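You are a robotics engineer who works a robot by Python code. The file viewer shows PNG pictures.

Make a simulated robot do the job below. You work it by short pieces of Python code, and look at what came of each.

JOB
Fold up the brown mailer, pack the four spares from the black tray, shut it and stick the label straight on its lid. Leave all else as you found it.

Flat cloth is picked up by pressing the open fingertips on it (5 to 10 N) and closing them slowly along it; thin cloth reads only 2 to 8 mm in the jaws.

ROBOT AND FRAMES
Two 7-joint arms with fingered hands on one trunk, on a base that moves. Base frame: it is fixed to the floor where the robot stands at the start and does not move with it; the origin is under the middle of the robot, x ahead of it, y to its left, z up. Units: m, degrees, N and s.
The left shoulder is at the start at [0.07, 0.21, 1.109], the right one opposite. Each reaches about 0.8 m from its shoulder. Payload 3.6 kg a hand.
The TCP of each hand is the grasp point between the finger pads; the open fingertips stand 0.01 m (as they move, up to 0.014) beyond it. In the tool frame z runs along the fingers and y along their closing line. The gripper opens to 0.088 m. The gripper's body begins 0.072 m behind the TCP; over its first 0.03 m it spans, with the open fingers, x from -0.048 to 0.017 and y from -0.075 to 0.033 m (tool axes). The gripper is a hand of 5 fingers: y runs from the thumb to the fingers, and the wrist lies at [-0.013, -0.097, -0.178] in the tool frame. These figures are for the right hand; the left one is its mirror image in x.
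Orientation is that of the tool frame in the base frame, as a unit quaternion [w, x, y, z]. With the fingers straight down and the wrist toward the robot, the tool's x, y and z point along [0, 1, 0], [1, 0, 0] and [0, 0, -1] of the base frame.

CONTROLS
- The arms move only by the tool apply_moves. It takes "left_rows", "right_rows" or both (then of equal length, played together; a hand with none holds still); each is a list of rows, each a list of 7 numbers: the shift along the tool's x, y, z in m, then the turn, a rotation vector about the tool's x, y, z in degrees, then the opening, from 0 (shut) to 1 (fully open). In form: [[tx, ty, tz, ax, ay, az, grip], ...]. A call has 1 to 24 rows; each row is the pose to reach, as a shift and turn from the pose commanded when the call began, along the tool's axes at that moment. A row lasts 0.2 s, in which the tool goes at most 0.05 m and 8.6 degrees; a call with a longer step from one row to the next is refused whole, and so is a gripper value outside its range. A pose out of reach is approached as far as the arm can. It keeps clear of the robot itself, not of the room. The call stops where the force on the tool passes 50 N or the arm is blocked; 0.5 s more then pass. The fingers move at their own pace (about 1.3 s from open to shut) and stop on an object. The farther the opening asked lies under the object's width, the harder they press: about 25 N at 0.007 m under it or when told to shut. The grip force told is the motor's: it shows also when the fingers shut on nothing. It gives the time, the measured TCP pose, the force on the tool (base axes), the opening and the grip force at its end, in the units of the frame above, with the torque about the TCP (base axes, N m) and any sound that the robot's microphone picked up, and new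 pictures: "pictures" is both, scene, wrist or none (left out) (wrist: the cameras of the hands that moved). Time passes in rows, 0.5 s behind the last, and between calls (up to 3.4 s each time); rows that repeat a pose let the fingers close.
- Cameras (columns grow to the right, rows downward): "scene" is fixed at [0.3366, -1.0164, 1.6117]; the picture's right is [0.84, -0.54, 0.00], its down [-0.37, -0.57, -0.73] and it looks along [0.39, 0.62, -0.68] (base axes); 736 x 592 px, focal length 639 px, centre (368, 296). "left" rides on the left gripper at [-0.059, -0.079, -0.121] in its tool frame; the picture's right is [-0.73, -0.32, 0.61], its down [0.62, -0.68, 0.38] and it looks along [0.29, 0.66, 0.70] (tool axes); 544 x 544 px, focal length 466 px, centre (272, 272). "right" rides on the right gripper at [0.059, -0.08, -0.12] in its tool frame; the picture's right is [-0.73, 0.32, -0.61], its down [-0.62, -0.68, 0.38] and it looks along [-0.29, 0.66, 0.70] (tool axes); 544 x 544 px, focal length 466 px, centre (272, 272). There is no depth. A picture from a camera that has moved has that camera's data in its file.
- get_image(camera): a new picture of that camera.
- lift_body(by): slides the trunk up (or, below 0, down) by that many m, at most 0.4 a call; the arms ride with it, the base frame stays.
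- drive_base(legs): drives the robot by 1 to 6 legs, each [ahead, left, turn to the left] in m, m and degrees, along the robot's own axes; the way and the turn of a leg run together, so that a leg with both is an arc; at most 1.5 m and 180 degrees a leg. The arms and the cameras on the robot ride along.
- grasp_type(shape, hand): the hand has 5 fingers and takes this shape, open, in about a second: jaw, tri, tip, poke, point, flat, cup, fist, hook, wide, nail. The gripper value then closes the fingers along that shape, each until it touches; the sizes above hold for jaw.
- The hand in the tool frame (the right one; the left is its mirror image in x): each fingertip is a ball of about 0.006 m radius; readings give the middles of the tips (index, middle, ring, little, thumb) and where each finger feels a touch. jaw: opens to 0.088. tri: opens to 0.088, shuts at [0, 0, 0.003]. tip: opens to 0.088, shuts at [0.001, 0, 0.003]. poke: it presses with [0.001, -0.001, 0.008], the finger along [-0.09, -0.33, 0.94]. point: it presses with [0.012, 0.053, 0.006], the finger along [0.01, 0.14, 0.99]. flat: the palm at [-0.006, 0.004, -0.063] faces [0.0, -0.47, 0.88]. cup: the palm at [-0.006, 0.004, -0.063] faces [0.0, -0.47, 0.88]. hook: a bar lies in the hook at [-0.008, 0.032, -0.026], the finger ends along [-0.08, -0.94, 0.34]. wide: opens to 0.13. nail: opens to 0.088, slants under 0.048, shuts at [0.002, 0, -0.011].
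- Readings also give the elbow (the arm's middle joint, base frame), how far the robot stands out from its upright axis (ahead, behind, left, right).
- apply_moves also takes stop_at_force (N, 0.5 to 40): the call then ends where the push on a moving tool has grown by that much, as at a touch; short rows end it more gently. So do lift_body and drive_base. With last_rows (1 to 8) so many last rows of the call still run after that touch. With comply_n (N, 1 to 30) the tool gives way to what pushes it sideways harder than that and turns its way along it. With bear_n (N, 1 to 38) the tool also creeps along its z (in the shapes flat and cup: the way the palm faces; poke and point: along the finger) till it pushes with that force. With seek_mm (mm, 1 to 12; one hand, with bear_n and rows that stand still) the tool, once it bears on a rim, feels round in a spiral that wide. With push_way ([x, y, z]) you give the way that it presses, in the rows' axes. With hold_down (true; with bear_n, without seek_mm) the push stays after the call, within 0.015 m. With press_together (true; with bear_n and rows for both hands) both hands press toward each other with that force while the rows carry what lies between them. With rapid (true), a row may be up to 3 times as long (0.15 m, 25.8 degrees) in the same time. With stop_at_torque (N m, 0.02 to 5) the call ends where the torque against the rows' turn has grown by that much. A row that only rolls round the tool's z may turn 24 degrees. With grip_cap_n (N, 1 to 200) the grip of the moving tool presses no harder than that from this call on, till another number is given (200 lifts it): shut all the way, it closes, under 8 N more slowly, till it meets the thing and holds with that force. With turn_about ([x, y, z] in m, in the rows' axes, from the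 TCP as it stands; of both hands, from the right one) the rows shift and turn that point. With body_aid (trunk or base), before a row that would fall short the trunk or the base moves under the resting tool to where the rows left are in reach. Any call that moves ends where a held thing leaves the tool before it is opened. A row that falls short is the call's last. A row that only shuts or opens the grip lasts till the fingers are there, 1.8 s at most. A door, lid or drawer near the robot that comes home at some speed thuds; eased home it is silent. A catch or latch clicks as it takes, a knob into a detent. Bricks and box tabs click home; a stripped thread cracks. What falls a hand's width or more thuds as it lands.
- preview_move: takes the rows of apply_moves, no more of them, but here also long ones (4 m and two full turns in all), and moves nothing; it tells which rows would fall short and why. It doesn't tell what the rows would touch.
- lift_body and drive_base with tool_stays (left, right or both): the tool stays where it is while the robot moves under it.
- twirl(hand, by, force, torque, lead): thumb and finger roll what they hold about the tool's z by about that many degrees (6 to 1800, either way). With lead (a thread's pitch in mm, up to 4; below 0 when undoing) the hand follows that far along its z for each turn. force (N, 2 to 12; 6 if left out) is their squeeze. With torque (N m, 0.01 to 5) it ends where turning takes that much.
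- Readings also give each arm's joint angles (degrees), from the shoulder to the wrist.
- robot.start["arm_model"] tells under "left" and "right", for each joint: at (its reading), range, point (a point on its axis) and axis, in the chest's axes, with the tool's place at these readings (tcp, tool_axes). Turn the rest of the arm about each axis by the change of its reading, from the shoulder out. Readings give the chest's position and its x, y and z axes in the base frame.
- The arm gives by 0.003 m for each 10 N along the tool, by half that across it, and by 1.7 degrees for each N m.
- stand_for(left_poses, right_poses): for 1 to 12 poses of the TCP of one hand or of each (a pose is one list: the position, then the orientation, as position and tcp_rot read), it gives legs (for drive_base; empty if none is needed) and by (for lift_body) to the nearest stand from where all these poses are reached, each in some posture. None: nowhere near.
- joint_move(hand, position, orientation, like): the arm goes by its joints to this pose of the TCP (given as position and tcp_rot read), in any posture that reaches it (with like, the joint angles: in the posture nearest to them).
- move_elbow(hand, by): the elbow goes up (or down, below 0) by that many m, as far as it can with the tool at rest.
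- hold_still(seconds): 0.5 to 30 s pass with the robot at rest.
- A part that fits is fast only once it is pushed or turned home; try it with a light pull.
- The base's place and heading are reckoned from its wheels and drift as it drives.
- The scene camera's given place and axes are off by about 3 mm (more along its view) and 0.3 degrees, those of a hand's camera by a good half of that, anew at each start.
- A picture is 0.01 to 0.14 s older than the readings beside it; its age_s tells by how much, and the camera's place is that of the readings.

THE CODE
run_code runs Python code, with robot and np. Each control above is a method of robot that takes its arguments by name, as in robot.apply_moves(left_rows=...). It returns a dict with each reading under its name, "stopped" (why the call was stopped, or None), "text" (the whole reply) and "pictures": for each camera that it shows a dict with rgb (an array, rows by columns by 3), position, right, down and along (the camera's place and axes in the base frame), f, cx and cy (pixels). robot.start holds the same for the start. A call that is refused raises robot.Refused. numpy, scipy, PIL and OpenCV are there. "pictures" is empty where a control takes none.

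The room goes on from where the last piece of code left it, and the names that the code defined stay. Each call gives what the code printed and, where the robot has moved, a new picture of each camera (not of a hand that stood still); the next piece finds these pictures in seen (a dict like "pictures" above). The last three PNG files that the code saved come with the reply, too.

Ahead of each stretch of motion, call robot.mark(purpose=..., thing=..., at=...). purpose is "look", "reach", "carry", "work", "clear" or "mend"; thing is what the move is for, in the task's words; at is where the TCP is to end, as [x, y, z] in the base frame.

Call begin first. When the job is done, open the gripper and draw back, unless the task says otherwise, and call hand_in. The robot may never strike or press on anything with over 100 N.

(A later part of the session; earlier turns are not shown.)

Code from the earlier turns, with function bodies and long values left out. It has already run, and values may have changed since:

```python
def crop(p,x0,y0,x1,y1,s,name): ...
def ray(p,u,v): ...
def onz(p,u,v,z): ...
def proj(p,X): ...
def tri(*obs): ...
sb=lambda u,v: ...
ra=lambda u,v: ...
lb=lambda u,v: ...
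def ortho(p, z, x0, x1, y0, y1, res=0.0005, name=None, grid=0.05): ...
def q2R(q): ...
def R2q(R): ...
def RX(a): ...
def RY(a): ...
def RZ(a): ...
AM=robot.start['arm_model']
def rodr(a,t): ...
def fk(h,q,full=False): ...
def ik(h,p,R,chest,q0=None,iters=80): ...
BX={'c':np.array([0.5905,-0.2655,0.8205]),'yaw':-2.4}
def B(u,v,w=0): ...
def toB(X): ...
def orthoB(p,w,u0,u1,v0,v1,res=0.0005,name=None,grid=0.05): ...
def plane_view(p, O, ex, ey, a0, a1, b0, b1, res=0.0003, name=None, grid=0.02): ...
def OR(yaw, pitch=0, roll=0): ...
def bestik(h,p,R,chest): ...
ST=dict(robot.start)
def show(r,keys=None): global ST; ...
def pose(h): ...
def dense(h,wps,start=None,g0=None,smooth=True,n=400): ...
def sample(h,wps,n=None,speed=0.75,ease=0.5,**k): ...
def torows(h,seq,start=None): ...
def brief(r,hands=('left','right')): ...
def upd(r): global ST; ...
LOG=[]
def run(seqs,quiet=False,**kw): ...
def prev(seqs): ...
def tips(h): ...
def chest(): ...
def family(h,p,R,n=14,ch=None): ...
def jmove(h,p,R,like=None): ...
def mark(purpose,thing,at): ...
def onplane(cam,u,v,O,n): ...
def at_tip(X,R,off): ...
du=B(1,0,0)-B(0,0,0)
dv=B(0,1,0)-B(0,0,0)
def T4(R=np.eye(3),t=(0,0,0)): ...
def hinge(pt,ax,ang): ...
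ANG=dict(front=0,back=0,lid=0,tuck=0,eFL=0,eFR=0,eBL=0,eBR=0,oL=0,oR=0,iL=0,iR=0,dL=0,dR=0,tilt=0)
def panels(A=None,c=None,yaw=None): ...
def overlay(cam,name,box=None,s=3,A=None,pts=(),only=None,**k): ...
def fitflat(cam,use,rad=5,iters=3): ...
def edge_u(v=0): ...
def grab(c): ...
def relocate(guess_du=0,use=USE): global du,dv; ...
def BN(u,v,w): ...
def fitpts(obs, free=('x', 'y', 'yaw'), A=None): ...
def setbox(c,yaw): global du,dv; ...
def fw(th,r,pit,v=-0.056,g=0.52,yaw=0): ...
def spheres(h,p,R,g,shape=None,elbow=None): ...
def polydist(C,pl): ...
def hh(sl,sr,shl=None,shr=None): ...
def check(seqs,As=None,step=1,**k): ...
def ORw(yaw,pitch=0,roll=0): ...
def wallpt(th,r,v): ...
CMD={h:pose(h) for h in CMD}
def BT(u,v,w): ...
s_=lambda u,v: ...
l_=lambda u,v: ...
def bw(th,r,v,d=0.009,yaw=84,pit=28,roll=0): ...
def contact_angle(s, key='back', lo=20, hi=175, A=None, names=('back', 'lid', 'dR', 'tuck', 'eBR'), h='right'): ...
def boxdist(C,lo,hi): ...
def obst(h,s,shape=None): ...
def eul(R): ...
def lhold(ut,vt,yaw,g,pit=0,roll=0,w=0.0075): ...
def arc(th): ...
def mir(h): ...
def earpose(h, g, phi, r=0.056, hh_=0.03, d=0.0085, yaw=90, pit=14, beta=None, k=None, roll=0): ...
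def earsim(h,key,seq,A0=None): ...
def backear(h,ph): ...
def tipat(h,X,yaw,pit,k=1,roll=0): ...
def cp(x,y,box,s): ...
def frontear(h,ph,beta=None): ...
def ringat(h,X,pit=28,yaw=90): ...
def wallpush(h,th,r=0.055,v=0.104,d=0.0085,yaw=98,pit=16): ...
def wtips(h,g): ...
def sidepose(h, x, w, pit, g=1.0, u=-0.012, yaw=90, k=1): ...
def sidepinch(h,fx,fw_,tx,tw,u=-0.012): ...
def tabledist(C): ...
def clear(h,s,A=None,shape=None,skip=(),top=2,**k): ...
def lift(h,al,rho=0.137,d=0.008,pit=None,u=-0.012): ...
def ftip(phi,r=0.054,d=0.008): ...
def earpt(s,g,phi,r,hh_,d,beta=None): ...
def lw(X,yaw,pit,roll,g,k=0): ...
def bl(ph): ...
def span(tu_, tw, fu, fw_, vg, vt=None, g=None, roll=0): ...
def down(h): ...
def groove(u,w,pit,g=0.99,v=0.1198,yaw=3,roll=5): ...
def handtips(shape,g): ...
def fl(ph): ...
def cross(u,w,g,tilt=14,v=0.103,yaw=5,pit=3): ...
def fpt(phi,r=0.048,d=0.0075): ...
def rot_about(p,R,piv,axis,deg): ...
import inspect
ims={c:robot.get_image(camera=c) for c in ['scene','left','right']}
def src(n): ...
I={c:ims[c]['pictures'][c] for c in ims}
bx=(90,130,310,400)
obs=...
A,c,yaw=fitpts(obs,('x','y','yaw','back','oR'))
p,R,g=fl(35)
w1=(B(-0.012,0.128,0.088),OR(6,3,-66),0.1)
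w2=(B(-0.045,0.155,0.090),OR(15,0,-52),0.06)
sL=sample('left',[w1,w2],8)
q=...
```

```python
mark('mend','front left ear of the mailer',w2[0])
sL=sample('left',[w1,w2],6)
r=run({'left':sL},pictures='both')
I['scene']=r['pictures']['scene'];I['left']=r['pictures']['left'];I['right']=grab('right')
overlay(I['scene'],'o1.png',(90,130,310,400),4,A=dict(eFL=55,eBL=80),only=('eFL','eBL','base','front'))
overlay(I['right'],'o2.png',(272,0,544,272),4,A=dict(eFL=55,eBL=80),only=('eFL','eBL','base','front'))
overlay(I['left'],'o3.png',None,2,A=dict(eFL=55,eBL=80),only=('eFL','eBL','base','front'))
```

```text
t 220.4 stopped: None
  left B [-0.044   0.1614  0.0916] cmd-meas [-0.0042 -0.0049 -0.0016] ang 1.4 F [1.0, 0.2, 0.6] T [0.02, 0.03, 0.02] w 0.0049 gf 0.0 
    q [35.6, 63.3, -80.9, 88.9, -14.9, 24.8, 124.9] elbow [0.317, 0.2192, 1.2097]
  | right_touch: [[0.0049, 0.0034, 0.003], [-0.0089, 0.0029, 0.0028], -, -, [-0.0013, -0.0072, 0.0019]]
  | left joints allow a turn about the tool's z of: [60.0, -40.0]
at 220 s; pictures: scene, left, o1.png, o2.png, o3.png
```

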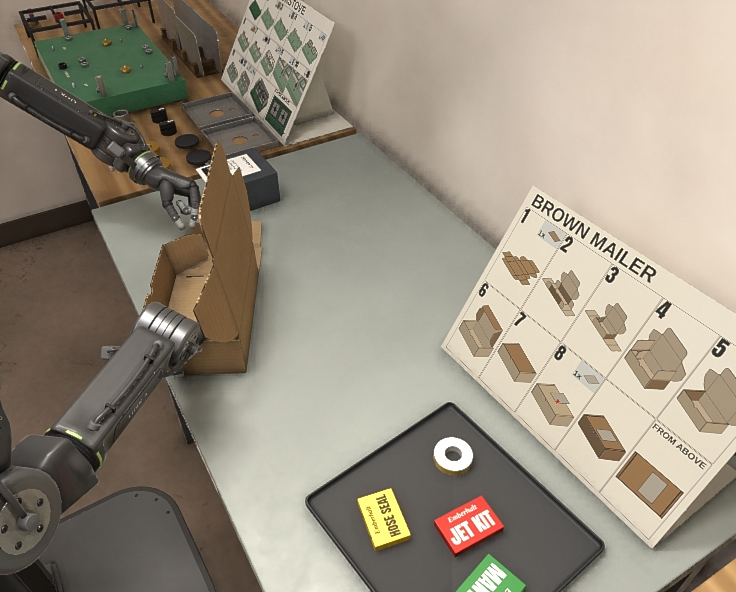

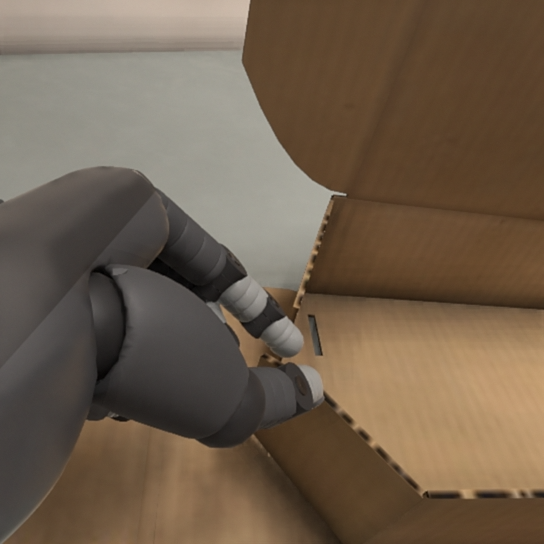

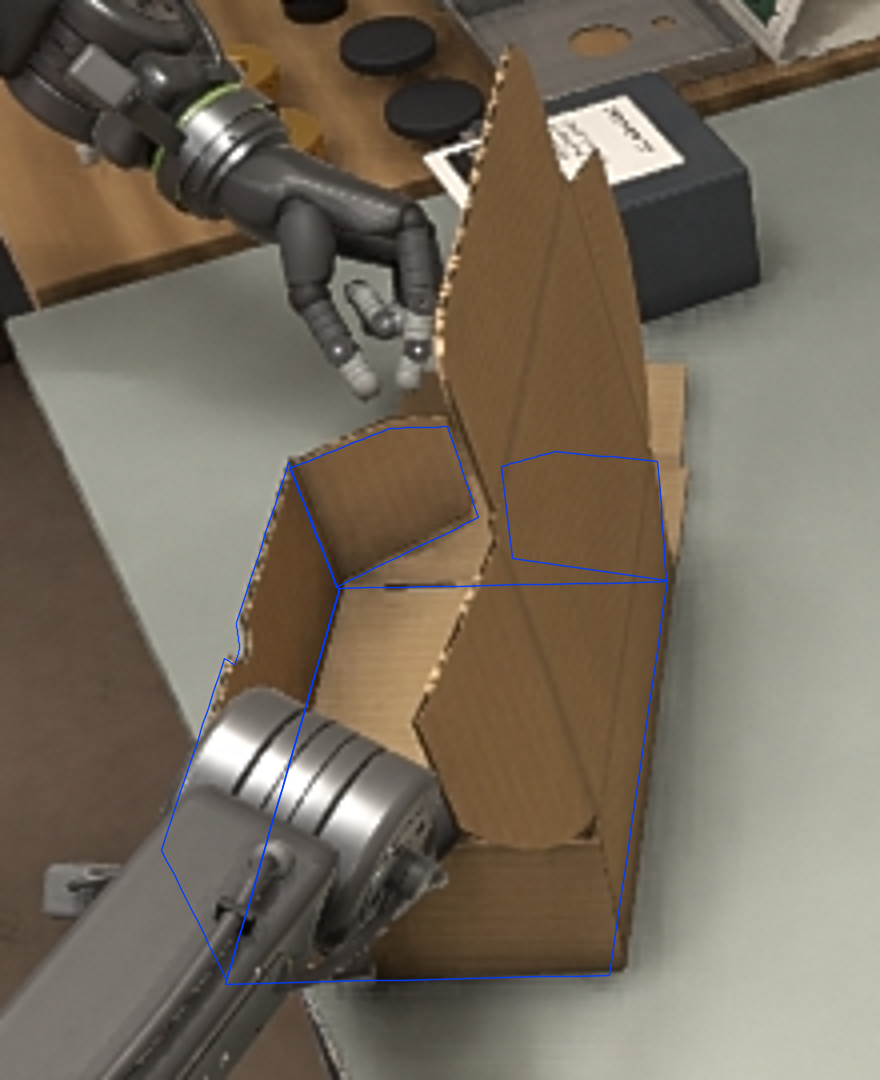

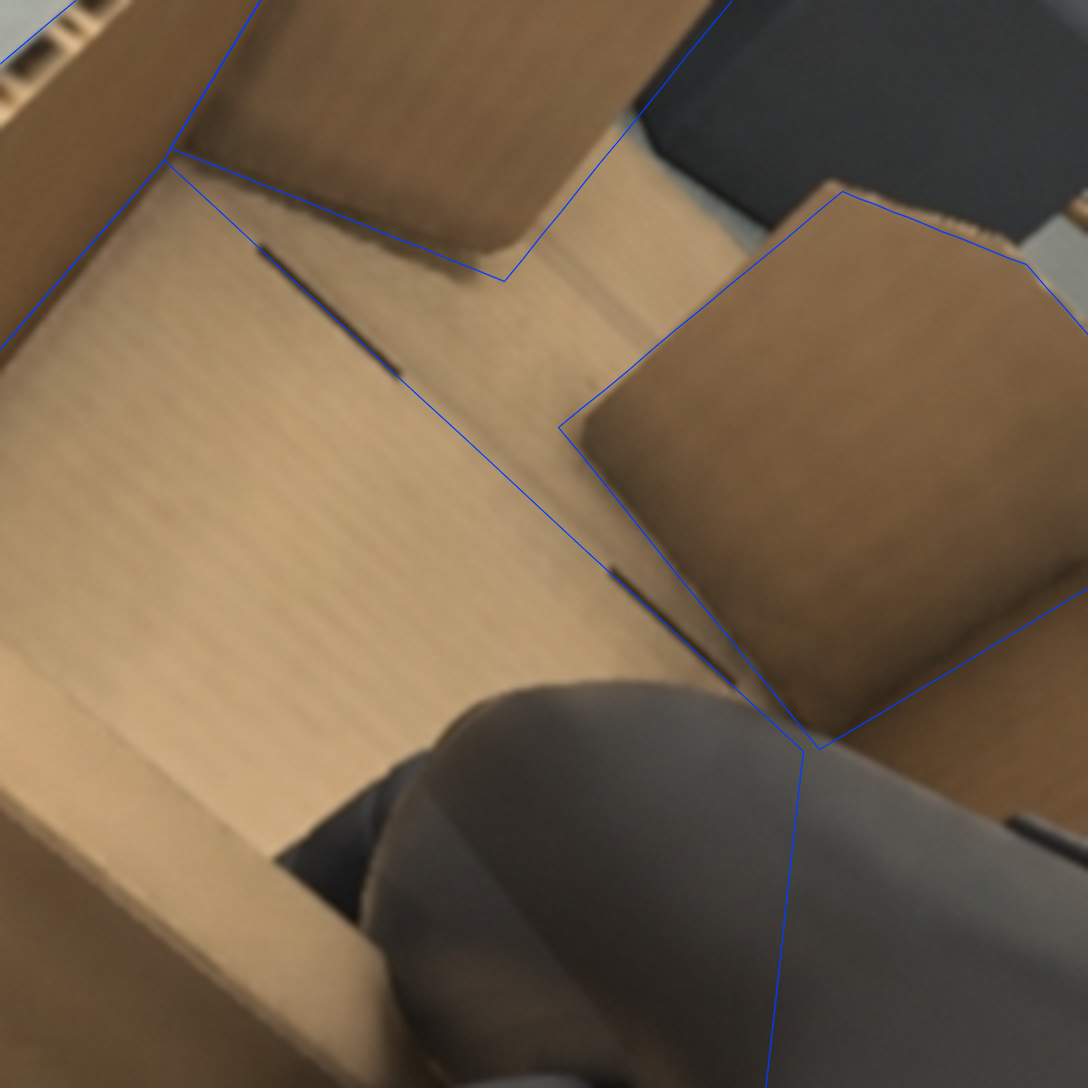

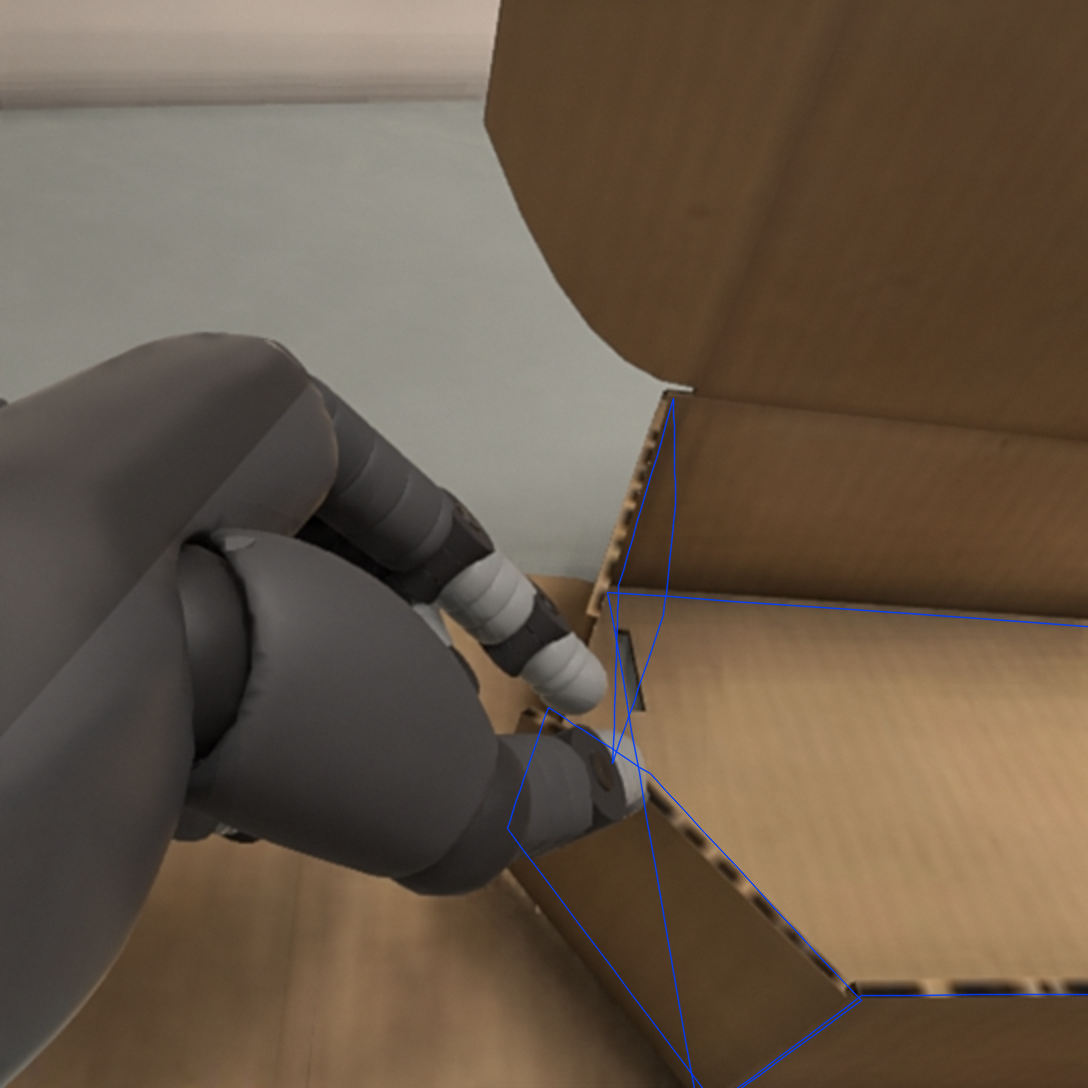

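```python
CMD['left']=pose('left')
ANG.update(eFL=52,eBL=74)
a=fl(42);pre=(a[0]+np.array([0,0,0.028])+0.004*dv-0.002*du,a[1],a[2])
wps=[pre,fl(44)]+[fl(ph) for ph in (65,90,120,140,156)]
sL=sample('left',wps,16)
for s in sL:
    ph=contact_angle if False else None
    print(toB(s[0]),clear('left',s,top=3))
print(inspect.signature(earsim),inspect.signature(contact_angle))
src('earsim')
```

```text
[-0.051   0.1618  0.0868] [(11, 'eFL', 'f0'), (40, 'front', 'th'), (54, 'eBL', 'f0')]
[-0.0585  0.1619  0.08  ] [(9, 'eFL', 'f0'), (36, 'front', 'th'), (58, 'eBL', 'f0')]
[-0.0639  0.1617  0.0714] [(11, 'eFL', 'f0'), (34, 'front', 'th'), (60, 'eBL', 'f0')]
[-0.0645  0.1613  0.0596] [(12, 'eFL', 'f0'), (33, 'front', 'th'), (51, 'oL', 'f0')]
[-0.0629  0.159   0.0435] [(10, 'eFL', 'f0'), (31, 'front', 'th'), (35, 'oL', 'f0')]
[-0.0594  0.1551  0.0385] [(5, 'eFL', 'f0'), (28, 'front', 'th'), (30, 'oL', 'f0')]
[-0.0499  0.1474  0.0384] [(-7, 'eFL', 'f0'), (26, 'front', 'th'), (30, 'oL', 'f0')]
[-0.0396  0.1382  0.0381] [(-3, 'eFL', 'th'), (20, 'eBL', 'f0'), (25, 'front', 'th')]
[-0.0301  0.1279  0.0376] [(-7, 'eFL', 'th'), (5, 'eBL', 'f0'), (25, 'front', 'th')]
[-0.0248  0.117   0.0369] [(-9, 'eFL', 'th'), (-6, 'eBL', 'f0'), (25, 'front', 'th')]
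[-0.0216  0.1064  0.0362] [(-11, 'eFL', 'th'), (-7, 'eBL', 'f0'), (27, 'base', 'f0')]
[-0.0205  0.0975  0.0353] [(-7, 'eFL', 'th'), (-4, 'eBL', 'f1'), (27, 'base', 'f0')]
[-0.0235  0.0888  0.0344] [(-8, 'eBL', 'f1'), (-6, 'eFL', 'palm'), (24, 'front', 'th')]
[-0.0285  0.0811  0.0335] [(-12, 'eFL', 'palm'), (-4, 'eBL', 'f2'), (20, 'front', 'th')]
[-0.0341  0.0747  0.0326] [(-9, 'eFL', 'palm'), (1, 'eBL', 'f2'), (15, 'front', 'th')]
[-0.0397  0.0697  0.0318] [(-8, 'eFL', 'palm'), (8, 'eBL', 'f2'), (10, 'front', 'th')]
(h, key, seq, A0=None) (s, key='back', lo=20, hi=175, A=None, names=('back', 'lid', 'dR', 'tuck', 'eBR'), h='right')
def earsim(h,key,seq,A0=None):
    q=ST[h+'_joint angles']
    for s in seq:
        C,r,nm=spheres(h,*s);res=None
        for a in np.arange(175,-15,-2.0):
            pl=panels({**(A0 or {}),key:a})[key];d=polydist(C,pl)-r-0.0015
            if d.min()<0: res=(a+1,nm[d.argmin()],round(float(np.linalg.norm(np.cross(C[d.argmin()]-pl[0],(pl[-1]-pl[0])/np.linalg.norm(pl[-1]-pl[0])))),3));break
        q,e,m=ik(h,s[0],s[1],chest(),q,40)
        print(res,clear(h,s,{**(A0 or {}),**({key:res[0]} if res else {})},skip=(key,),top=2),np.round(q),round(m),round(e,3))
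at 220 s; pictures: none, as the robot has not moved
```

```python
e=fl(156)
mark('work','front left ear of the mailer',e[0])
sL=sample('left',wps,14)+[e]
r=run({'left':sL},pictures='none')
I['right']=grab('right');I['left']=grab('left');I['scene']=grab('scene')
overlay(I['scene'],'o1.png',(90,130,310,400),4,A=dict(eFL=156,eBL=80),only=('eFL','eBL','base','front'))
overlay(I['right'],'o2.png',(200,0,544,272),3,A=dict(eFL=156,eBL=80),only=('eFL','eBL','base','front'))
overlay(I['left'],'o3.png',None,2,A=dict(eFL=156,eBL=80),only=('eFL','eBL','base','front'))
```

```text
t 223.8 stopped: None
  left B [-0.0386  0.0687  0.0326] cmd-meas [-0.0005  0.0014 -0.0008] ang 0.5 F [2.1, -1.1, -1.0] T [0.03, 0.0, -0.06] w 0.0026 gf 0.1 
    q [39.9, 46.3, -90.1, 74.0, -24.2, 39.1, 121.8] elbow [0.3707, 0.1601, 1.1599]
  | left_touch: [-, -, -, -, [-0.004, -0.0335, -0.0382]]
  | right_touch: [[0.0046, 0.0023, 0.0026], [-0.0099, 0.0032, 0.0028], -, -, [-0.0008, -0.0068, 0.0017]]
  | left joints allow a turn about the tool's z of: [40.0, -50.0]
at 224 s; pictures: scene, left, o1.png, o2.png, o3.png
```

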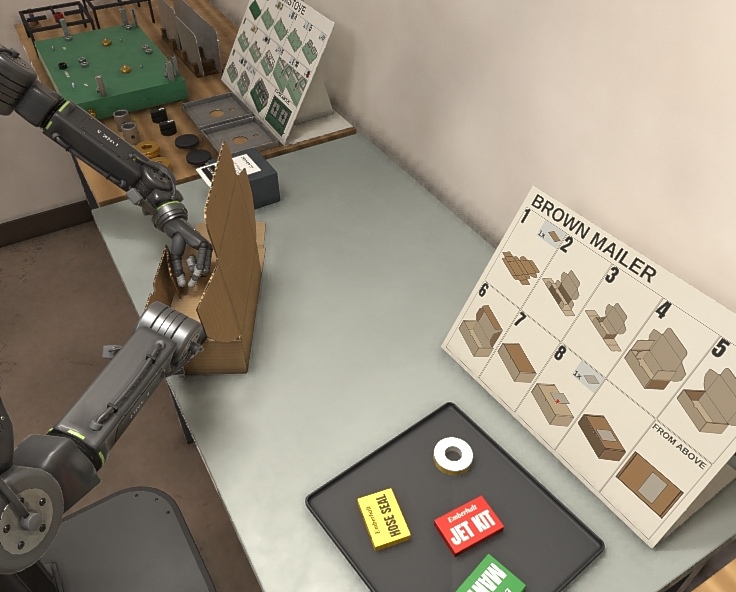

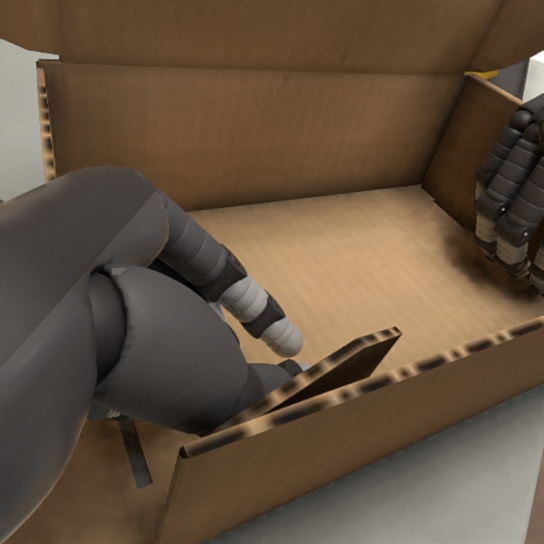

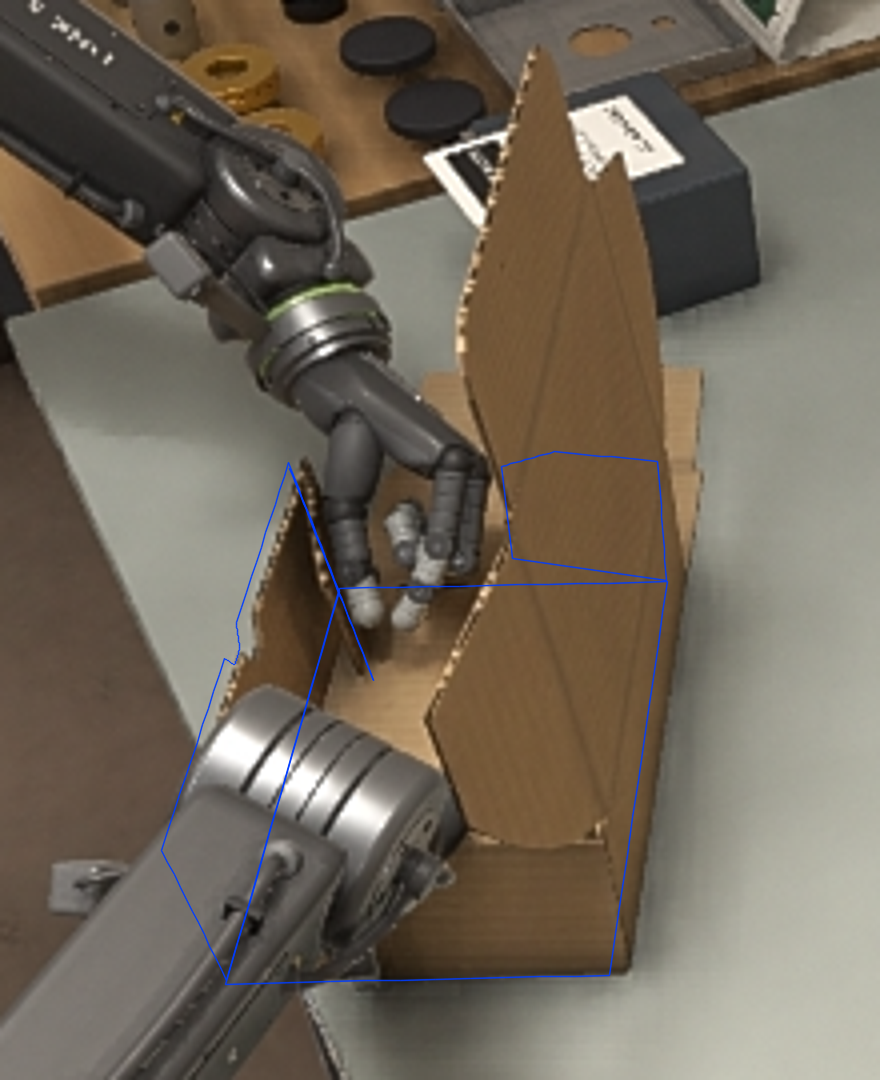

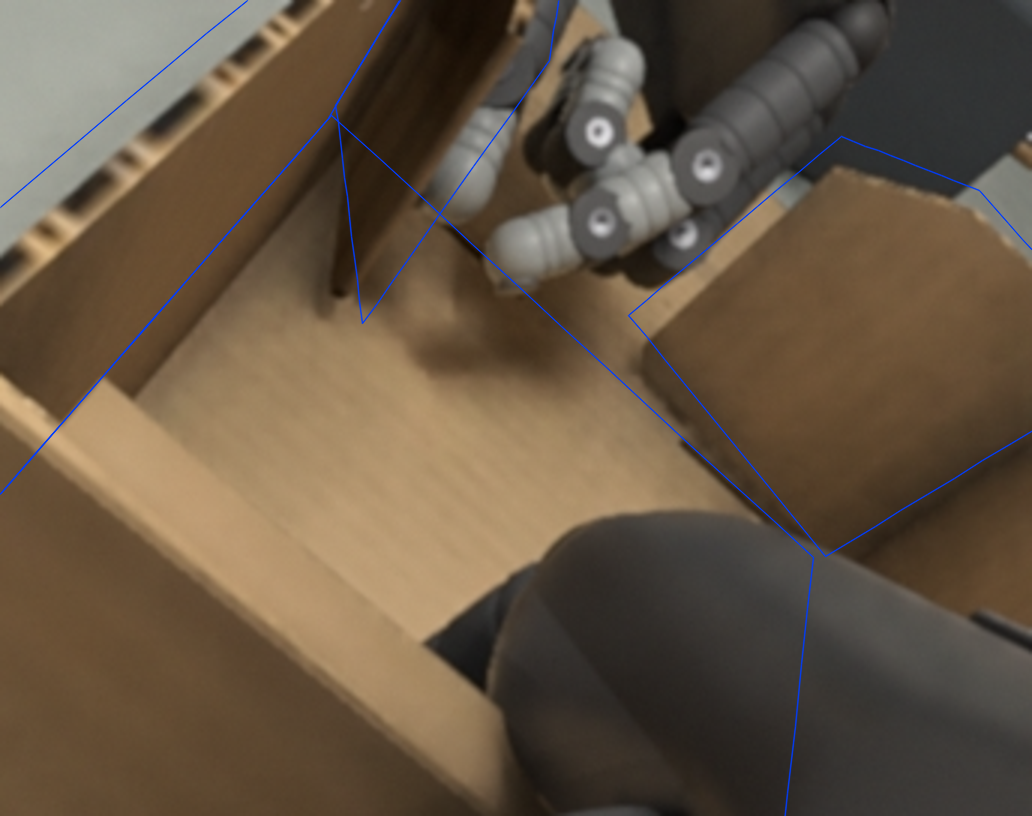

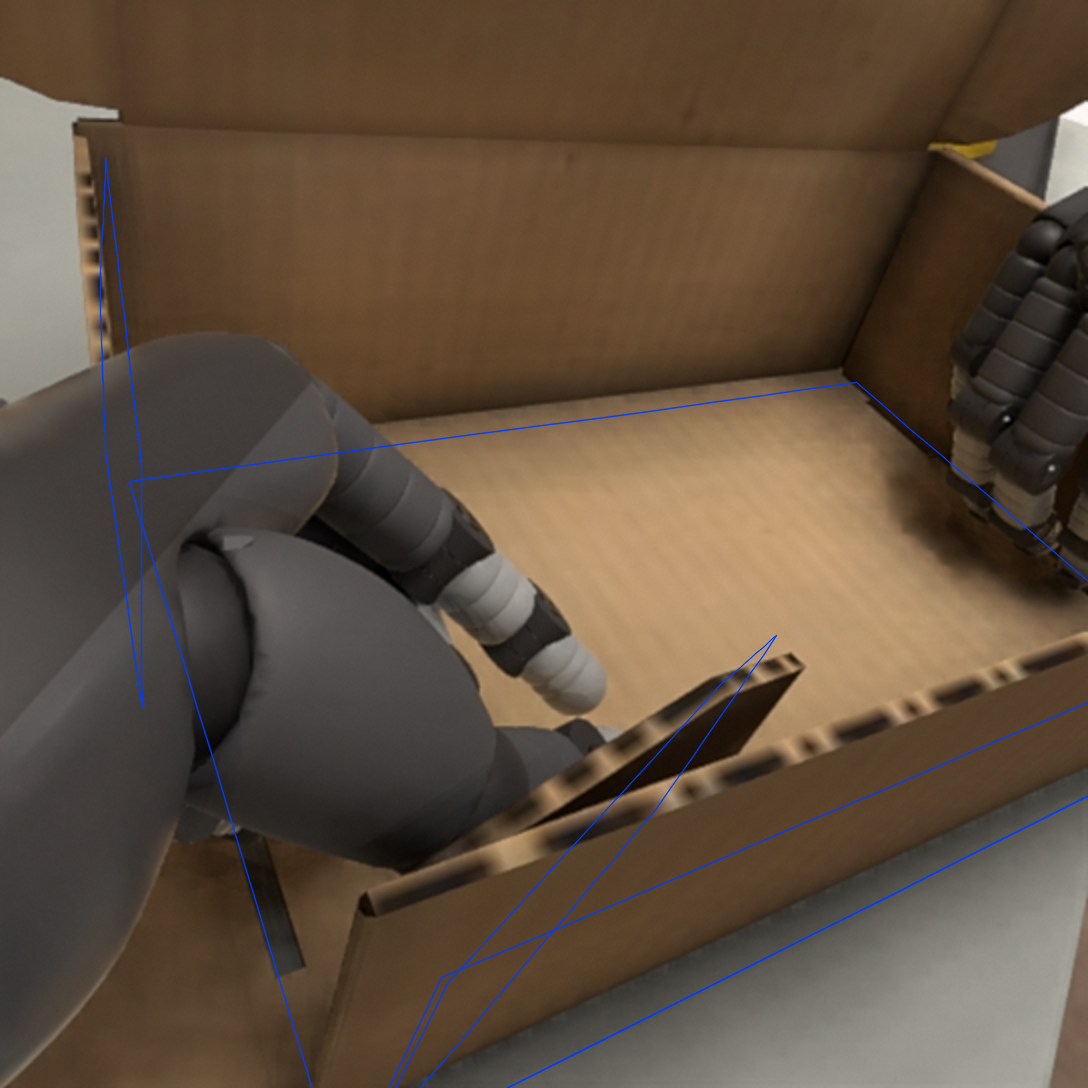

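```python
for r_ in LOG[-32:]:
    print(r_['t'],np.round(r_['right_position'],3),np.round(r_['right_joint angles']),r_['right_ft_force'],r_['right_grip_width'],r_['stopped'] and r_['stopped'][:30])
print(chest(),ST['text'][-900:])
```

```text
136.1 [ 0.436 -0.352  0.832] [-16.  41. -38. 110.  46. -23. -32.] [0.5, -0.7, 1.4] 0.0 None
137.6 [ 0.458 -0.303  0.823] [-22.  20. -28. 108.  25. -29. -24.] [-0.4, -0.5, 0.4] 0.0 None
140.4 [ 0.263 -0.296  0.802] [-50.  21. -29. 109.  24.  -7. -40.] [0.1, -0.1, 0.2] 0.0 None
143.0 [ 0.413 -0.294  0.807] [-23.  26. -35. 107.  34. -25. -42.] [-0.4, -1.5, 0.6] 0.0 None
146.8 [ 0.458 -0.355  0.867] [ 13.  58. -75. 108.  53.   8. -20.] [0.0, -0.3, 0.7] 0.0807 None
148.2 [ 0.428 -0.338  0.849] [  4.  54. -70. 107.  52.   8. -26.] [0.0, 0.6, 0.8] 0.0807 None
151.9 [ 0.515 -0.382  0.835] [  49.   52. -108.   96.   28.    7.   20.] [1.6, -0.5, 0.2] 0.0807 None
155.5 [ 0.314 -0.478  0.752] [   8.   50. -102.   64.   41.   66.  -10.] [0.1, -0.1, 1.1] 0.0 None
159.7 [ 0.416 -0.323  0.899] [ 19.  56. -94. 105.  52.  38. -23.] [-0.9, -0.9, 0.3] 0.1297 None
161.8 [ 0.453 -0.256  0.89 ] [ 10.  45. -74. 108.  76.  10. -51.] [0.0, -0.7, 8.0] 0.0718 None
163.9 [ 0.434 -0.293  0.924] [ 16.  55. -85. 113.  62.  25. -34.] [0.8, -0.4, 0.1] 0.0804 None
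165.7 [ 0.445 -0.273  0.886] [ 14.  48. -81. 107.  69.  17. -41.] [0.3, -0.7, 10.9] 0.0838 None
169.3 [ 0.446 -0.271  0.886] [ 13.  48. -80. 108.  69.  17. -42.] [1.5, 4.0, 18.8] 0.0796 None
171.8 [ 0.445 -0.272  0.885] [ 13.  48. -80. 107.  69.  16. -42.] [-2.2, -0.1, 14.1] 0.0795 None
177.6 [ 0.444 -0.273  0.883] [ 13.  48. -80. 107.  69.  16. -42.] [1.8, 0.6, 10.8] 0.0788 None
179.8 [ 0.445 -0.273  0.883] [ 13.  48. -80. 107.  70.  16. -42.] [0.9, -2.4, 11.0] 0.0802 None
181.6 [ 0.447 -0.273  0.883] [ 13.  48. -80. 107.  69.  16. -42.] [0.0, -2.5, 9.9] 0.079 None
183.3 [ 0.446 -0.274  0.883] [ 13.  48. -80. 107.  69.  16. -42.] [1.7, -1.8, 10.9] 0.0803 None
185.3 [ 0.446 -0.273  0.883] [ 13.  48. -80. 107.  69.  16. -42.] [1.0, -1.5, 10.2] 0.0795 None
188.9 [ 0.444 -0.273  0.882] [ 14.  48. -81. 106.  68.  18. -40.] [0.3, -3.4, 14.1] 0.0794 None
192.5 [ 0.444 -0.273  0.882] [ 14.  48. -81. 106.  68.  18. -40.] [-0.6, -0.4, 13.8] 0.079 None
197.1 [ 0.444 -0.273  0.882] [ 14.  48. -81. 106.  68.  18. -40.] [-0.7, -1.6, 15.1] 0.0792 None
199.5 [ 0.444 -0.273  0.882] [ 14.  48. -81. 106.  68.  17. -40.] [0.8, -1.6, 14.8] 0.0793 None
202.3 [ 0.429 -0.291  0.917] [ 11.  54. -81. 113.  65.  24. -39.] [-0.1, -1.0, 0.5] 0.0796 None
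204.9 [ 0.428 -0.291  0.917] [ 11.  54. -81. 113.  65.  24. -39.] [-0.4, -0.9, 0.4] 0.0788 None
210.0 [ 0.451 -0.273  0.875] [-13.  34. -41. 112.  52. -23. -40.] [-0.2, 0.5, 1.1] 0.0694 stopped in row 9 (right hand):
212.6 [ 0.445 -0.292  0.858] [-11.  24. -36. 116.  26. -57. -23.] [-0.7, -1.5, 0.4] 0.0228 None
214.4 [ 0.445 -0.294  0.857] [-12.  24. -36. 116.  26. -57. -23.] [-1.4, -0.6, 0.4] 0.0058 None
216.3 [ 0.444 -0.292  0.833] [-11.  24. -37. 111.  26. -53. -25.] [0.9, 0.2, 10.4] 0.0073 None
217.9 [ 0.444 -0.292  0.833] [ -8.  25. -37. 109.  35. -54. -26.] [-7.1, 5.1, 27.8] 0.0061 None
220.4 [ 0.444 -0.292  0.833] [ -8.  25. -37. 109.  35. -54. -26.] [-5.3, 4.0, 25.6] 0.0061 None
223.8 [ 0.446 -0.291  0.833] [ -8.  25. -37. 108.  35. -54. -26.] [-3.4, 2.6, 25.8] 0.006 None
[ 0.1489 -0.2508  1.3377] ght_position: [0.4458, -0.2911, 0.8332]
right_tcp_rot: [-0.05, 0.252, 0.966, 0.015]
right_ft_force: [-3.4, 2.6, 25.8]
right_torque: [-0.95, -1.31, 0.07]
right_grip_width: 0.006
right_finger_force: 8.8
right_shape: wide
right_fingertips: [[0.0042, 0.0063, 0.0036], [-0.0101, 0.0067, 0.0028], [-0.0228, 0.0133, 0.0009], [-0.0349, 0.0083, -0.0119], [-0.0004, -0.0109, 0.0014]]
right_touch: [[0.0046, 0.0023, 0.0026], [-0.0099, 0.0032, 0.0028], -, -, [-0.0008, -0.0068, 0.0017]]
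right_joint angles: [-8.1, 24.6, -36.8, 108.5, 35.2, -54.5, -25.6]
right_elbow: [0.2029, -0.5726, 1.0518]
left joints allow a turn about the tool's z of: [40.0, -50.0]
trunk travel left (down, up): [-0.875, 0.065]
robot x, y, heading: [0.1496, -0.2547, 0.3]
stands out: [0.447, 0.267, 0.476, 0.394]
chest position: [0.1489, -0.2508, 1.3377]
chest axes: [[1.0, -0.0009, 0.0007], [0.0009, 1.0, -0.0013], [-0.0007, 0.0013, 1.0]]
at 224 s; pictures: none, as the robot has not moved
```

```python
c_old,y_old=BX['c'].copy(),BX['yaw']
# present box pose (it yawed about the right pinch)
obs=[(I['scene'],'iL',2,*cp(703,370,bx,4)),(I['scene'],'base',1,*cp(627,970,bx,4)),(I['scene'],'front',6,*cp(303,462,bx,4)),(I['left'],'base',1,422,187),(I['left'],'back',2,38,62),(I['left'],'front',6,184,452),(I['left'],'slotL-1',2,137,487)]
A,c,yaw=fitpts(obs,('x','y','yaw','back','front'))
c0,y0=c.copy(),yaw
setbox(c0,y0)
pR,RR_=pose('right');relp=toB(pR);relR=RZ(y0).T@RR_
print(relp,eul(RR_))
c1,y1=np.array([0.519,-0.300,0.8205]),28.0
setbox(c1,y1);ANG.update(eFL=85,eBL=82,lid=10)
print('edge u at v=.3,.259,.12,-.12',[round(edge_u(v),3) for v in (.3,.259,.12,-.12)])
H=(B(*relp),RZ(y1)@relR,0)
q=ST['right_joint angles']
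for t in np.linspace(0,1,6):
    cc=c0+(c1-c0)*t;yy=y0+(y1-y0)*t
    q,e,m=ik('right',cc+RZ(yy)@relp,RZ(yy)@relR,chest(),q)
    Pn=panels(None,cc,yy);print(np.round(q),round(m),round(e,4),Pn['iL'][1:3,:2].round(3).tolist())
h='left'
seq=[(sidepose(h,-0.18,-0.018,38,u=-0.022),dict(oL=0,iL=0)),(sidepose(h,-0.165,-0.029,41,u=-0.022),dict(oL=0,iL=0)),(sidepose(h,-0.139,-0.025,42,u=-0.022),dict(oL=0,iL=0))]+[(lift(h,al),dict(oL=al,iL=0)) for al in (6,28,48,68,88)]
seq+=[(sidepose(h,*fpt(65,.049),43,.66),dict(oL=90,iL=65))]+[(sidepinch(h,*fpt(f,.048),-0.008,0.035),dict(oL=90,iL=f)) for f in (88,108,128,148,165)]+[(sidepinch(h,0.0135,0.0325,-0.007,0.035),dict(oL=90,iL=178))]
q=[8,50,-102,64,41,66,-10]
for s,A in seq:
    q,e,m=ik(h,s[0],s[1],chest(),q)
    print(toB(s[0]),eul(s[1])[1],round(s[2],2),clear(h,s,A,shape='wide',top=4),np.round(q),round(m),round(e,3),hh(s,H,'wide','wide')[0])
setbox(c0,y0)
```

```text
{'x': np.float64(0.5295), 'y': np.float64(-0.2061), 'yaw': np.float64(-31.3337), 'back': np.float64(85.4756), 'front': np.float64(84.4691)} res [ 1.   1.   0.   0.1  1.3 -1.1 -1.8 -0.5  0.9 -0.4 -1.2  0.6  2.5  0.2]
[-0.0273 -0.1161  0.0127] [92.1  0.2  6. ]
edge u at v=.3,.259,.12,-.12 [np.float64(0.06), np.float64(0.036), np.float64(-0.046), np.float64(-0.186)]
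[ 12.  39. -64. 109.  34. -41.   0.] 35 0.0 [[0.615, 0.071], [0.736, -0.003]]
[ 18.  43. -65. 104.  56. -41. -25.] 40 0.0 [[0.554, 0.064], [0.688, 0.016]]
[ 23.  44. -65.  98.  75. -46. -49.] 35 0.0 [[0.492, 0.044], [0.633, 0.025]]
[ 30.  43. -67.  89.  87. -54. -68.] 27 0.0 [[0.431, 0.013], [0.573, 0.023]]
[ 37.  40. -71.  80.  95. -62. -84.] 19 0.0 [[0.375, -0.031], [0.511, 0.008]]
[ 44.  36. -77.  69.  99. -70. -98.] 11 0.0 [[0.324, -0.085], [0.45, -0.019]]
[-0.022   0.3498 -0.0696] 38.0 1.0 [(19, 'iL', 'f2'), (40, 'table', 'f3'), (95, 'oL', 'f1'), (168, 'eBL', 'f1')] [-11.  48. -59.  59.   4.  62.  12.] 19 0.0 375
[-0.022   0.332  -0.0831] 41.0 1.0 [(17, 'iL', 'f3'), (32, 'table', 'f3'), (83, 'oL', 'f1'), (155, 'eBL', 'f1')] [ -9.  41. -56.  50.  -0.  68.  14.] 13 0.0 362
[-0.022   0.3051 -0.0799] 42.0 1.0 [(6, 'iL', 'f3'), (19, 'table', 'f3'), (58, 'oL', 'f1'), (129, 'eBL', 'f1')] [ -8.  41. -57.  53.  -0.  65.  14.] 16 0.0 336
[-0.012   0.3028 -0.0489] 42.4 1.0 [(-8, 'iL', 'f3'), (18, 'table', 'f2'), (51, 'oL', 'f1'), (122, 'eBL', 'f1')] [ -9.  48. -58.  65.   4.  59.  14.] 22 0.0 329
[-0.012   0.289   0.0008] 43.9 1.0 [(-3, 'iL', 'f3'), (51, 'oL', 'f1'), (57, 'table', 'f2'), (110, 'eBL', 'f1')] [-10.  57. -60.  82.  11.  53.  10.] 28 0.0 314
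[-0.012   0.2605  0.039 ] 45.2 1.0 [(1, 'iL', 'f1'), (51, 'oL', 'f1'), (65, 'table', 'th'), (74, 'dL', 'f3')] [ -9.  61. -62.  93.  16.  46.   7.] 35 0.0 290
[-0.012   0.2203  0.0656] 46.5 1.0 [(1, 'iL', 'f1'), (45, 'dL', 'f3'), (49, 'table', 'th'), (51, 'oL', 'f1')] [ -7.  61. -62. 101.  18.  39.   6.] 42 0.0 256
[-0.012   0.173   0.0773] 47.9 1.0 [(1, 'iL', 'f1'), (36, 'table', 'th'), (40, 'dL', 'f3'), (51, 'oL', 'f1')] [ -4.  56. -61. 103.  16.  33.   8.] 41 0.0 215
[-0.012   0.112   0.0818] 43.0 0.66 [(0, 'iL', 'f1'), (16, 'eFL', 'th'), (19, 'eBL', 'th'), (19, 'oL', 'th')] [  1.  49. -61. 107.  11.  16.  13.] 37 0.0 153
[-0.012   0.0997  0.0668] 43.9 0.56 [(-2, 'eFL', 'th'), (0, 'iL', 'f1'), (1, 'oL', 'th'), (10, 'eBL', 'th')] [  1.  45. -60. 102.   7.  18.  16.] 42 0.0 140
[-0.012   0.0989  0.0587] 33.3 0.48 [(-2, 'eFL', 'th'), (0, 'iL', 'f1'), (1, 'oL', 'th'), (10, 'eBL', 'th')] [  6.  47. -65. 107.   6.   3.  20.] 37 0.0 136
[-0.012   0.1007  0.0506] 22.5 0.39 [(-2, 'eFL', 'th'), (0, 'iL', 'f1'), (1, 'oL', 'th'), (10, 'eBL', 'th')] [  9.  46. -66. 111.  22. -13.   6.] 33 0.0 140
[-0.012   0.105   0.0437] 11.3 0.28 [(-2, 'eFL', 'th'), (0, 'iL', 'f1'), (1, 'oL', 'th'), (10, 'eBL', 'th')] [  8.  42. -61. 114.  27. -31.  -1.] 30 0.0 143
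[-0.012   0.1103  0.0393] 1.0 0.18 [(-2, 'eFL', 'th'), (0, 'iL', 'f1'), (1, 'oL', 'th'), (10, 'eBL', 'th')] [ 13.  40. -65. 115.  26. -45.   4.] 29 0.0 144
[-0.012   0.1163  0.0377] -7.0 0.07 [(-4, 'eFL', 'th'), (-4, 'iL', 'f1'), (-1, 'oL', 'th'), (10, 'eBL', 'th')] [ 21.  39. -72. 115.  27. -54.   9.] 27 0.0 146
at 224 s; pictures: none, as the robot has not moved
```

```python
c1,y1=np.array([0.509,-0.305,0.8205]),24.0
setbox(c1,y1);print('edge u',[round(edge_u(v),3) for v in (.3,.259,.12,-.12)])
Lpre=sidepose('left',-0.205,0.012,36,u=-0.022)
setbox(c0,y0)
pC,RC=CMD['right'];print(pC-pR)
def boxmove(h,relp,relR,ca,ya,cb,yb,n,dz,ease=1.0):
    out=[]
    for i in range(1,n+1):
        t=i/n;s=(1-ease)*t+ease*(3*t*t-2*t**3)
        cc=ca+(cb-ca)*s;yy=ya+(yb-ya)*s
        out.append((cc+RZ(yy)@relp+np.array([0,0,dz(t)]),RZ(yy)@relR,0.0))
    return out
hold=[(pC+(pR+[0,0,-0.001]-pC)*t,RC,0.0) for t in (0,0,0.3,0.7,1.0)]
relRc=RZ(y0).T@RC
sR=hold+boxmove('right',relp,relRc,c0,y0,c1,y1,16,lambda t:-0.001)
e=CMD['left']
l1=(e[0]+0.006*du+0.004*dv+np.array([0,0,0.035]),e[1],0.06)
l2=(e[0]+0.008*du+0.025*dv+np.array([0,0,0.085]),OR(-10,3,-46),0.06)
l3=(np.array([0.44,-0.03,0.94]),ORw(-52,15,-25),0.2)
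l4=(np.array([0.36,0.04,0.87]),ORw(-62,28,-6),0.4)
sL=sample('left',[l1,l2,l3,l4,(Lpre[0],Lpre[1],0.6)],21,ease=0.4)
q=ST['left_joint angles']
for i,s in enumerate(sL):
    t=max(0,(i+1-5)/16);ss=3*t*t-2*t**3
    cc=c0+(c1-c0)*ss;yy=y0+(y1-y0)*ss
    q,e_,m=ik('left',s[0],s[1],chest(),q,40)
    print(i,s[0].round(3),clear('left',s,{'eFL':160 if i<3 else 85},c=cc,yaw=yy,top=2),obst('left',s)[0],np.round(q),round(m),hh(s,sR[i])[0])
prev({'left':sL,'right':sR})
```

```text
edge u [np.float64(0.048), np.float64(0.028), np.float64(-0.041), np.float64(-0.16)]
[-0.0008 -0.001  -0.0081]
0 [ 0.526 -0.124  0.866] [(-6, 'eFL', 'th'), (5, 'front', 'th')] 77 [ 43.  48. -94.  78. -23.  37. 123.] 44 136
1 [ 0.529 -0.124  0.882] [(-1, 'eFL', 'th'), (9, 'front', 'th')] 83 [ 46.  50. -96.  81. -22.  36. 124.] 45 138
2 [ 0.534 -0.122  0.902] [(11, 'eFL', 'th'), (19, 'front', 'th')] 95 [ 50.  52. -98.  85. -23.  34. 126.] 46 144
3 [ 0.54  -0.116  0.925] [(36, 'front', 'th'), (37, 'eFL', 'th')] 111 [ 54.  55. -99.  89. -25.  33. 128.] 44 156
4 [ 0.543 -0.107  0.937] [(41, 'eFL', 'th'), (44, 'front', 'th')] 123 [ 55.  57. -98.  92. -28.  33. 129.] 43 167
5 [ 0.538 -0.097  0.938] [(37, 'eFL', 'th'), (38, 'front', 'th')] 128 [ 53.  60. -95.  94. -32.  33. 127.] 45 174
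6 [ 0.524 -0.085  0.939] [(32, 'front', 'th'), (35, 'eFL', 'th')] 137 [ 48.  63. -91.  98. -35.  32. 125.] 46 184
7 [ 0.503 -0.071  0.939] [(34, 'front', 'th'), (36, 'eFL', 'th')] 147 [ 42.  68. -85. 102. -38.  31. 121.] 42 197
8 [ 0.479 -0.057  0.94 ] [(39, 'front', 'f0'), (41, 'eFL', 'f0')] 161 [ 34.  72. -79. 106. -39.  30. 115.] 38 216
9 [ 0.456 -0.042  0.94 ] [(54, 'front', 'f0'), (56, 'eFL', 'f0')] 176 [ 24.  76. -72. 110. -36.  28. 106.] 34 240
10 [ 0.437 -0.027  0.94 ] [(74, 'front', 'f0'), (76, 'eFL', 'f0')] 191 [ 15.  80. -66. 112. -30.  27.  93.] 32 267
11 [ 0.419 -0.01   0.934] [(98, 'front', 'f0'), (100, 'eFL', 'f0')] 204 [  6.  83. -62. 112. -17.  28.  74.] 32 296
12 [0.401 0.008 0.921] [(96, 'table', 'th'), (110, 'iL', 'f0')] 217 [  1.  84. -62. 110.  -4.  31.  54.] 34 327
13 [0.384 0.025 0.905] [(90, 'table', 'th'), (94, 'iL', 'f0')] 231 [ -2.  84. -65. 105.   5.  35.  39.] 39 357
14 [0.37  0.036 0.887] [(76, 'iL', 'f0'), (86, 'table', 'f0')] 244 [ -4.  82. -66. 101.  10.  40.  28.] 41 381
15 [0.36 0.04 0.87] [(67, 'iL', 'f0'), (80, 'table', 'f0')] 255 [ -6.  79. -67.  96.  12.  44.  20.] 37 397
16 [0.352 0.04  0.853] [(64, 'iL', 'f0'), (76, 'table', 'f0')] 263 [ -7.  76. -66.  91.  12.  47.  17.] 34 408
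17 [0.346 0.039 0.835] [(63, 'iL', 'f0'), (74, 'table', 'f0')] 271 [ -9.  71. -66.  86.  11.  51.  15.] 30 416
18 [0.341 0.037 0.816] [(63, 'iL', 'f0'), (74, 'table', 'f0')] 278 [-10.  67. -64.  80.   9.  54.  14.] 27 421
19 [0.338 0.034 0.798] [(63, 'iL', 'f0'), (74, 'table', 'f3')] 284 [-10.  62. -63.  73.   7.  58.  14.] 23 424
20 [0.336 0.03  0.783] [(64, 'iL', 'f0'), (70, 'table', 'f3')] 290 [-10.  58. -61.  68.   4.  61.  14.] 20 424
every row is in reach
left fingertips at the last pose, as now bent (base frame): [[0.338, 0.022, 0.785], [0.332, 0.056, 0.813], [0.342, 0.068, 0.817], [0.349, 0.076, 0.821], [0.333, 0.035, 0.776]]
right fingertips at the last pose, as now bent (base frame): [[0.522, -0.419, 0.829], [0.535, -0.413, 0.826], [0.545, -0.401, 0.827], [0.559, -0.4, 0.836], [0.535, -0.433, 0.829]]
at 224 s; pictures: scene
```

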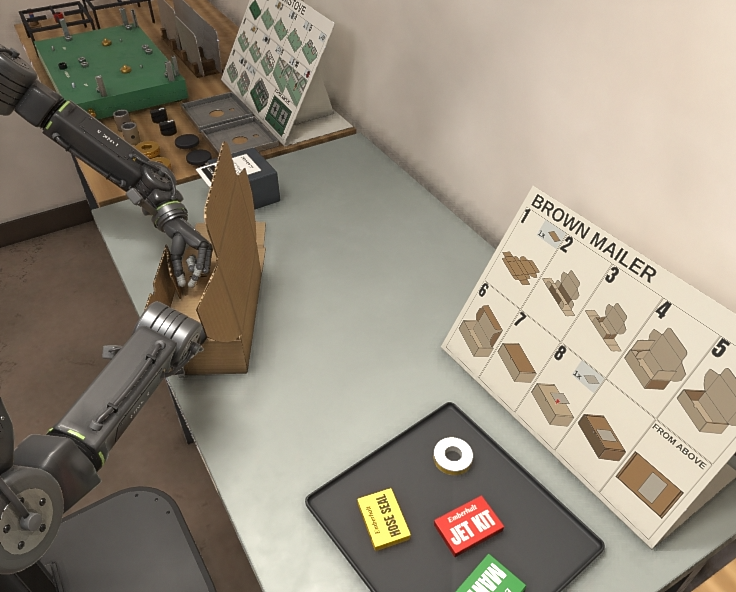

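```python
mark('carry','brown mailer, left side panel over the table edge',sR[-1][0])
r=run({'left':sL,'right':sR},grip_cap_n=25,pictures='both')
I=dict(r['pictures'])
setbox(c1,y1)
bx=(60,130,330,420)
overlay(I['scene'],'o1.png',bx,3.5)
overlay(I['right'],'o2.png',None,2)
overlay(I['left'],'o3.png',None,2)
```

```text
t 228.7 stopped: None
  left B [-0.2872  0.1017 -0.0377] cmd-meas [-0.0013 -0.     -0.0001] ang 0.5 F [0.3, 0.1, -0.7] T [0.0, -0.02, -0.02] w 0.055 gf 0.0 
    q [1.9, 59.4, -81.7, 66.4, 17.4, 63.2, 6.9] elbow [0.2295, 0.2082, 1.1599]
  right B [ 0.1134 -0.1827  0.0147] cmd-meas [ 0.     -0.0011 -0.003 ] ang 1.8 F [-4.2, 0.5, 10.4] T [0.23, -0.88, 0.1] w 0.0032 gf 25.1 
    q [34.8, 37.5, -64.8, 75.4, 91.2, -73.2, -91.9] elbow [0.3744, -0.6291, 1.1315]
  | right_touch: [[0.0055, 0.004, 0.0035], [-0.0088, 0.003, 0.0031], -, [-0.0345, 0.0023, -0.011], [-0.0009, -0.0066, 0.0011]]
  | left joints allow a turn about the tool's z of: [180.0, -140.0]
  | right joints allow a turn about the tool's z of: [160.0, -110.0]
at 229 s; pictures: scene, right, left, o1.png, o2.png, o3.png
```

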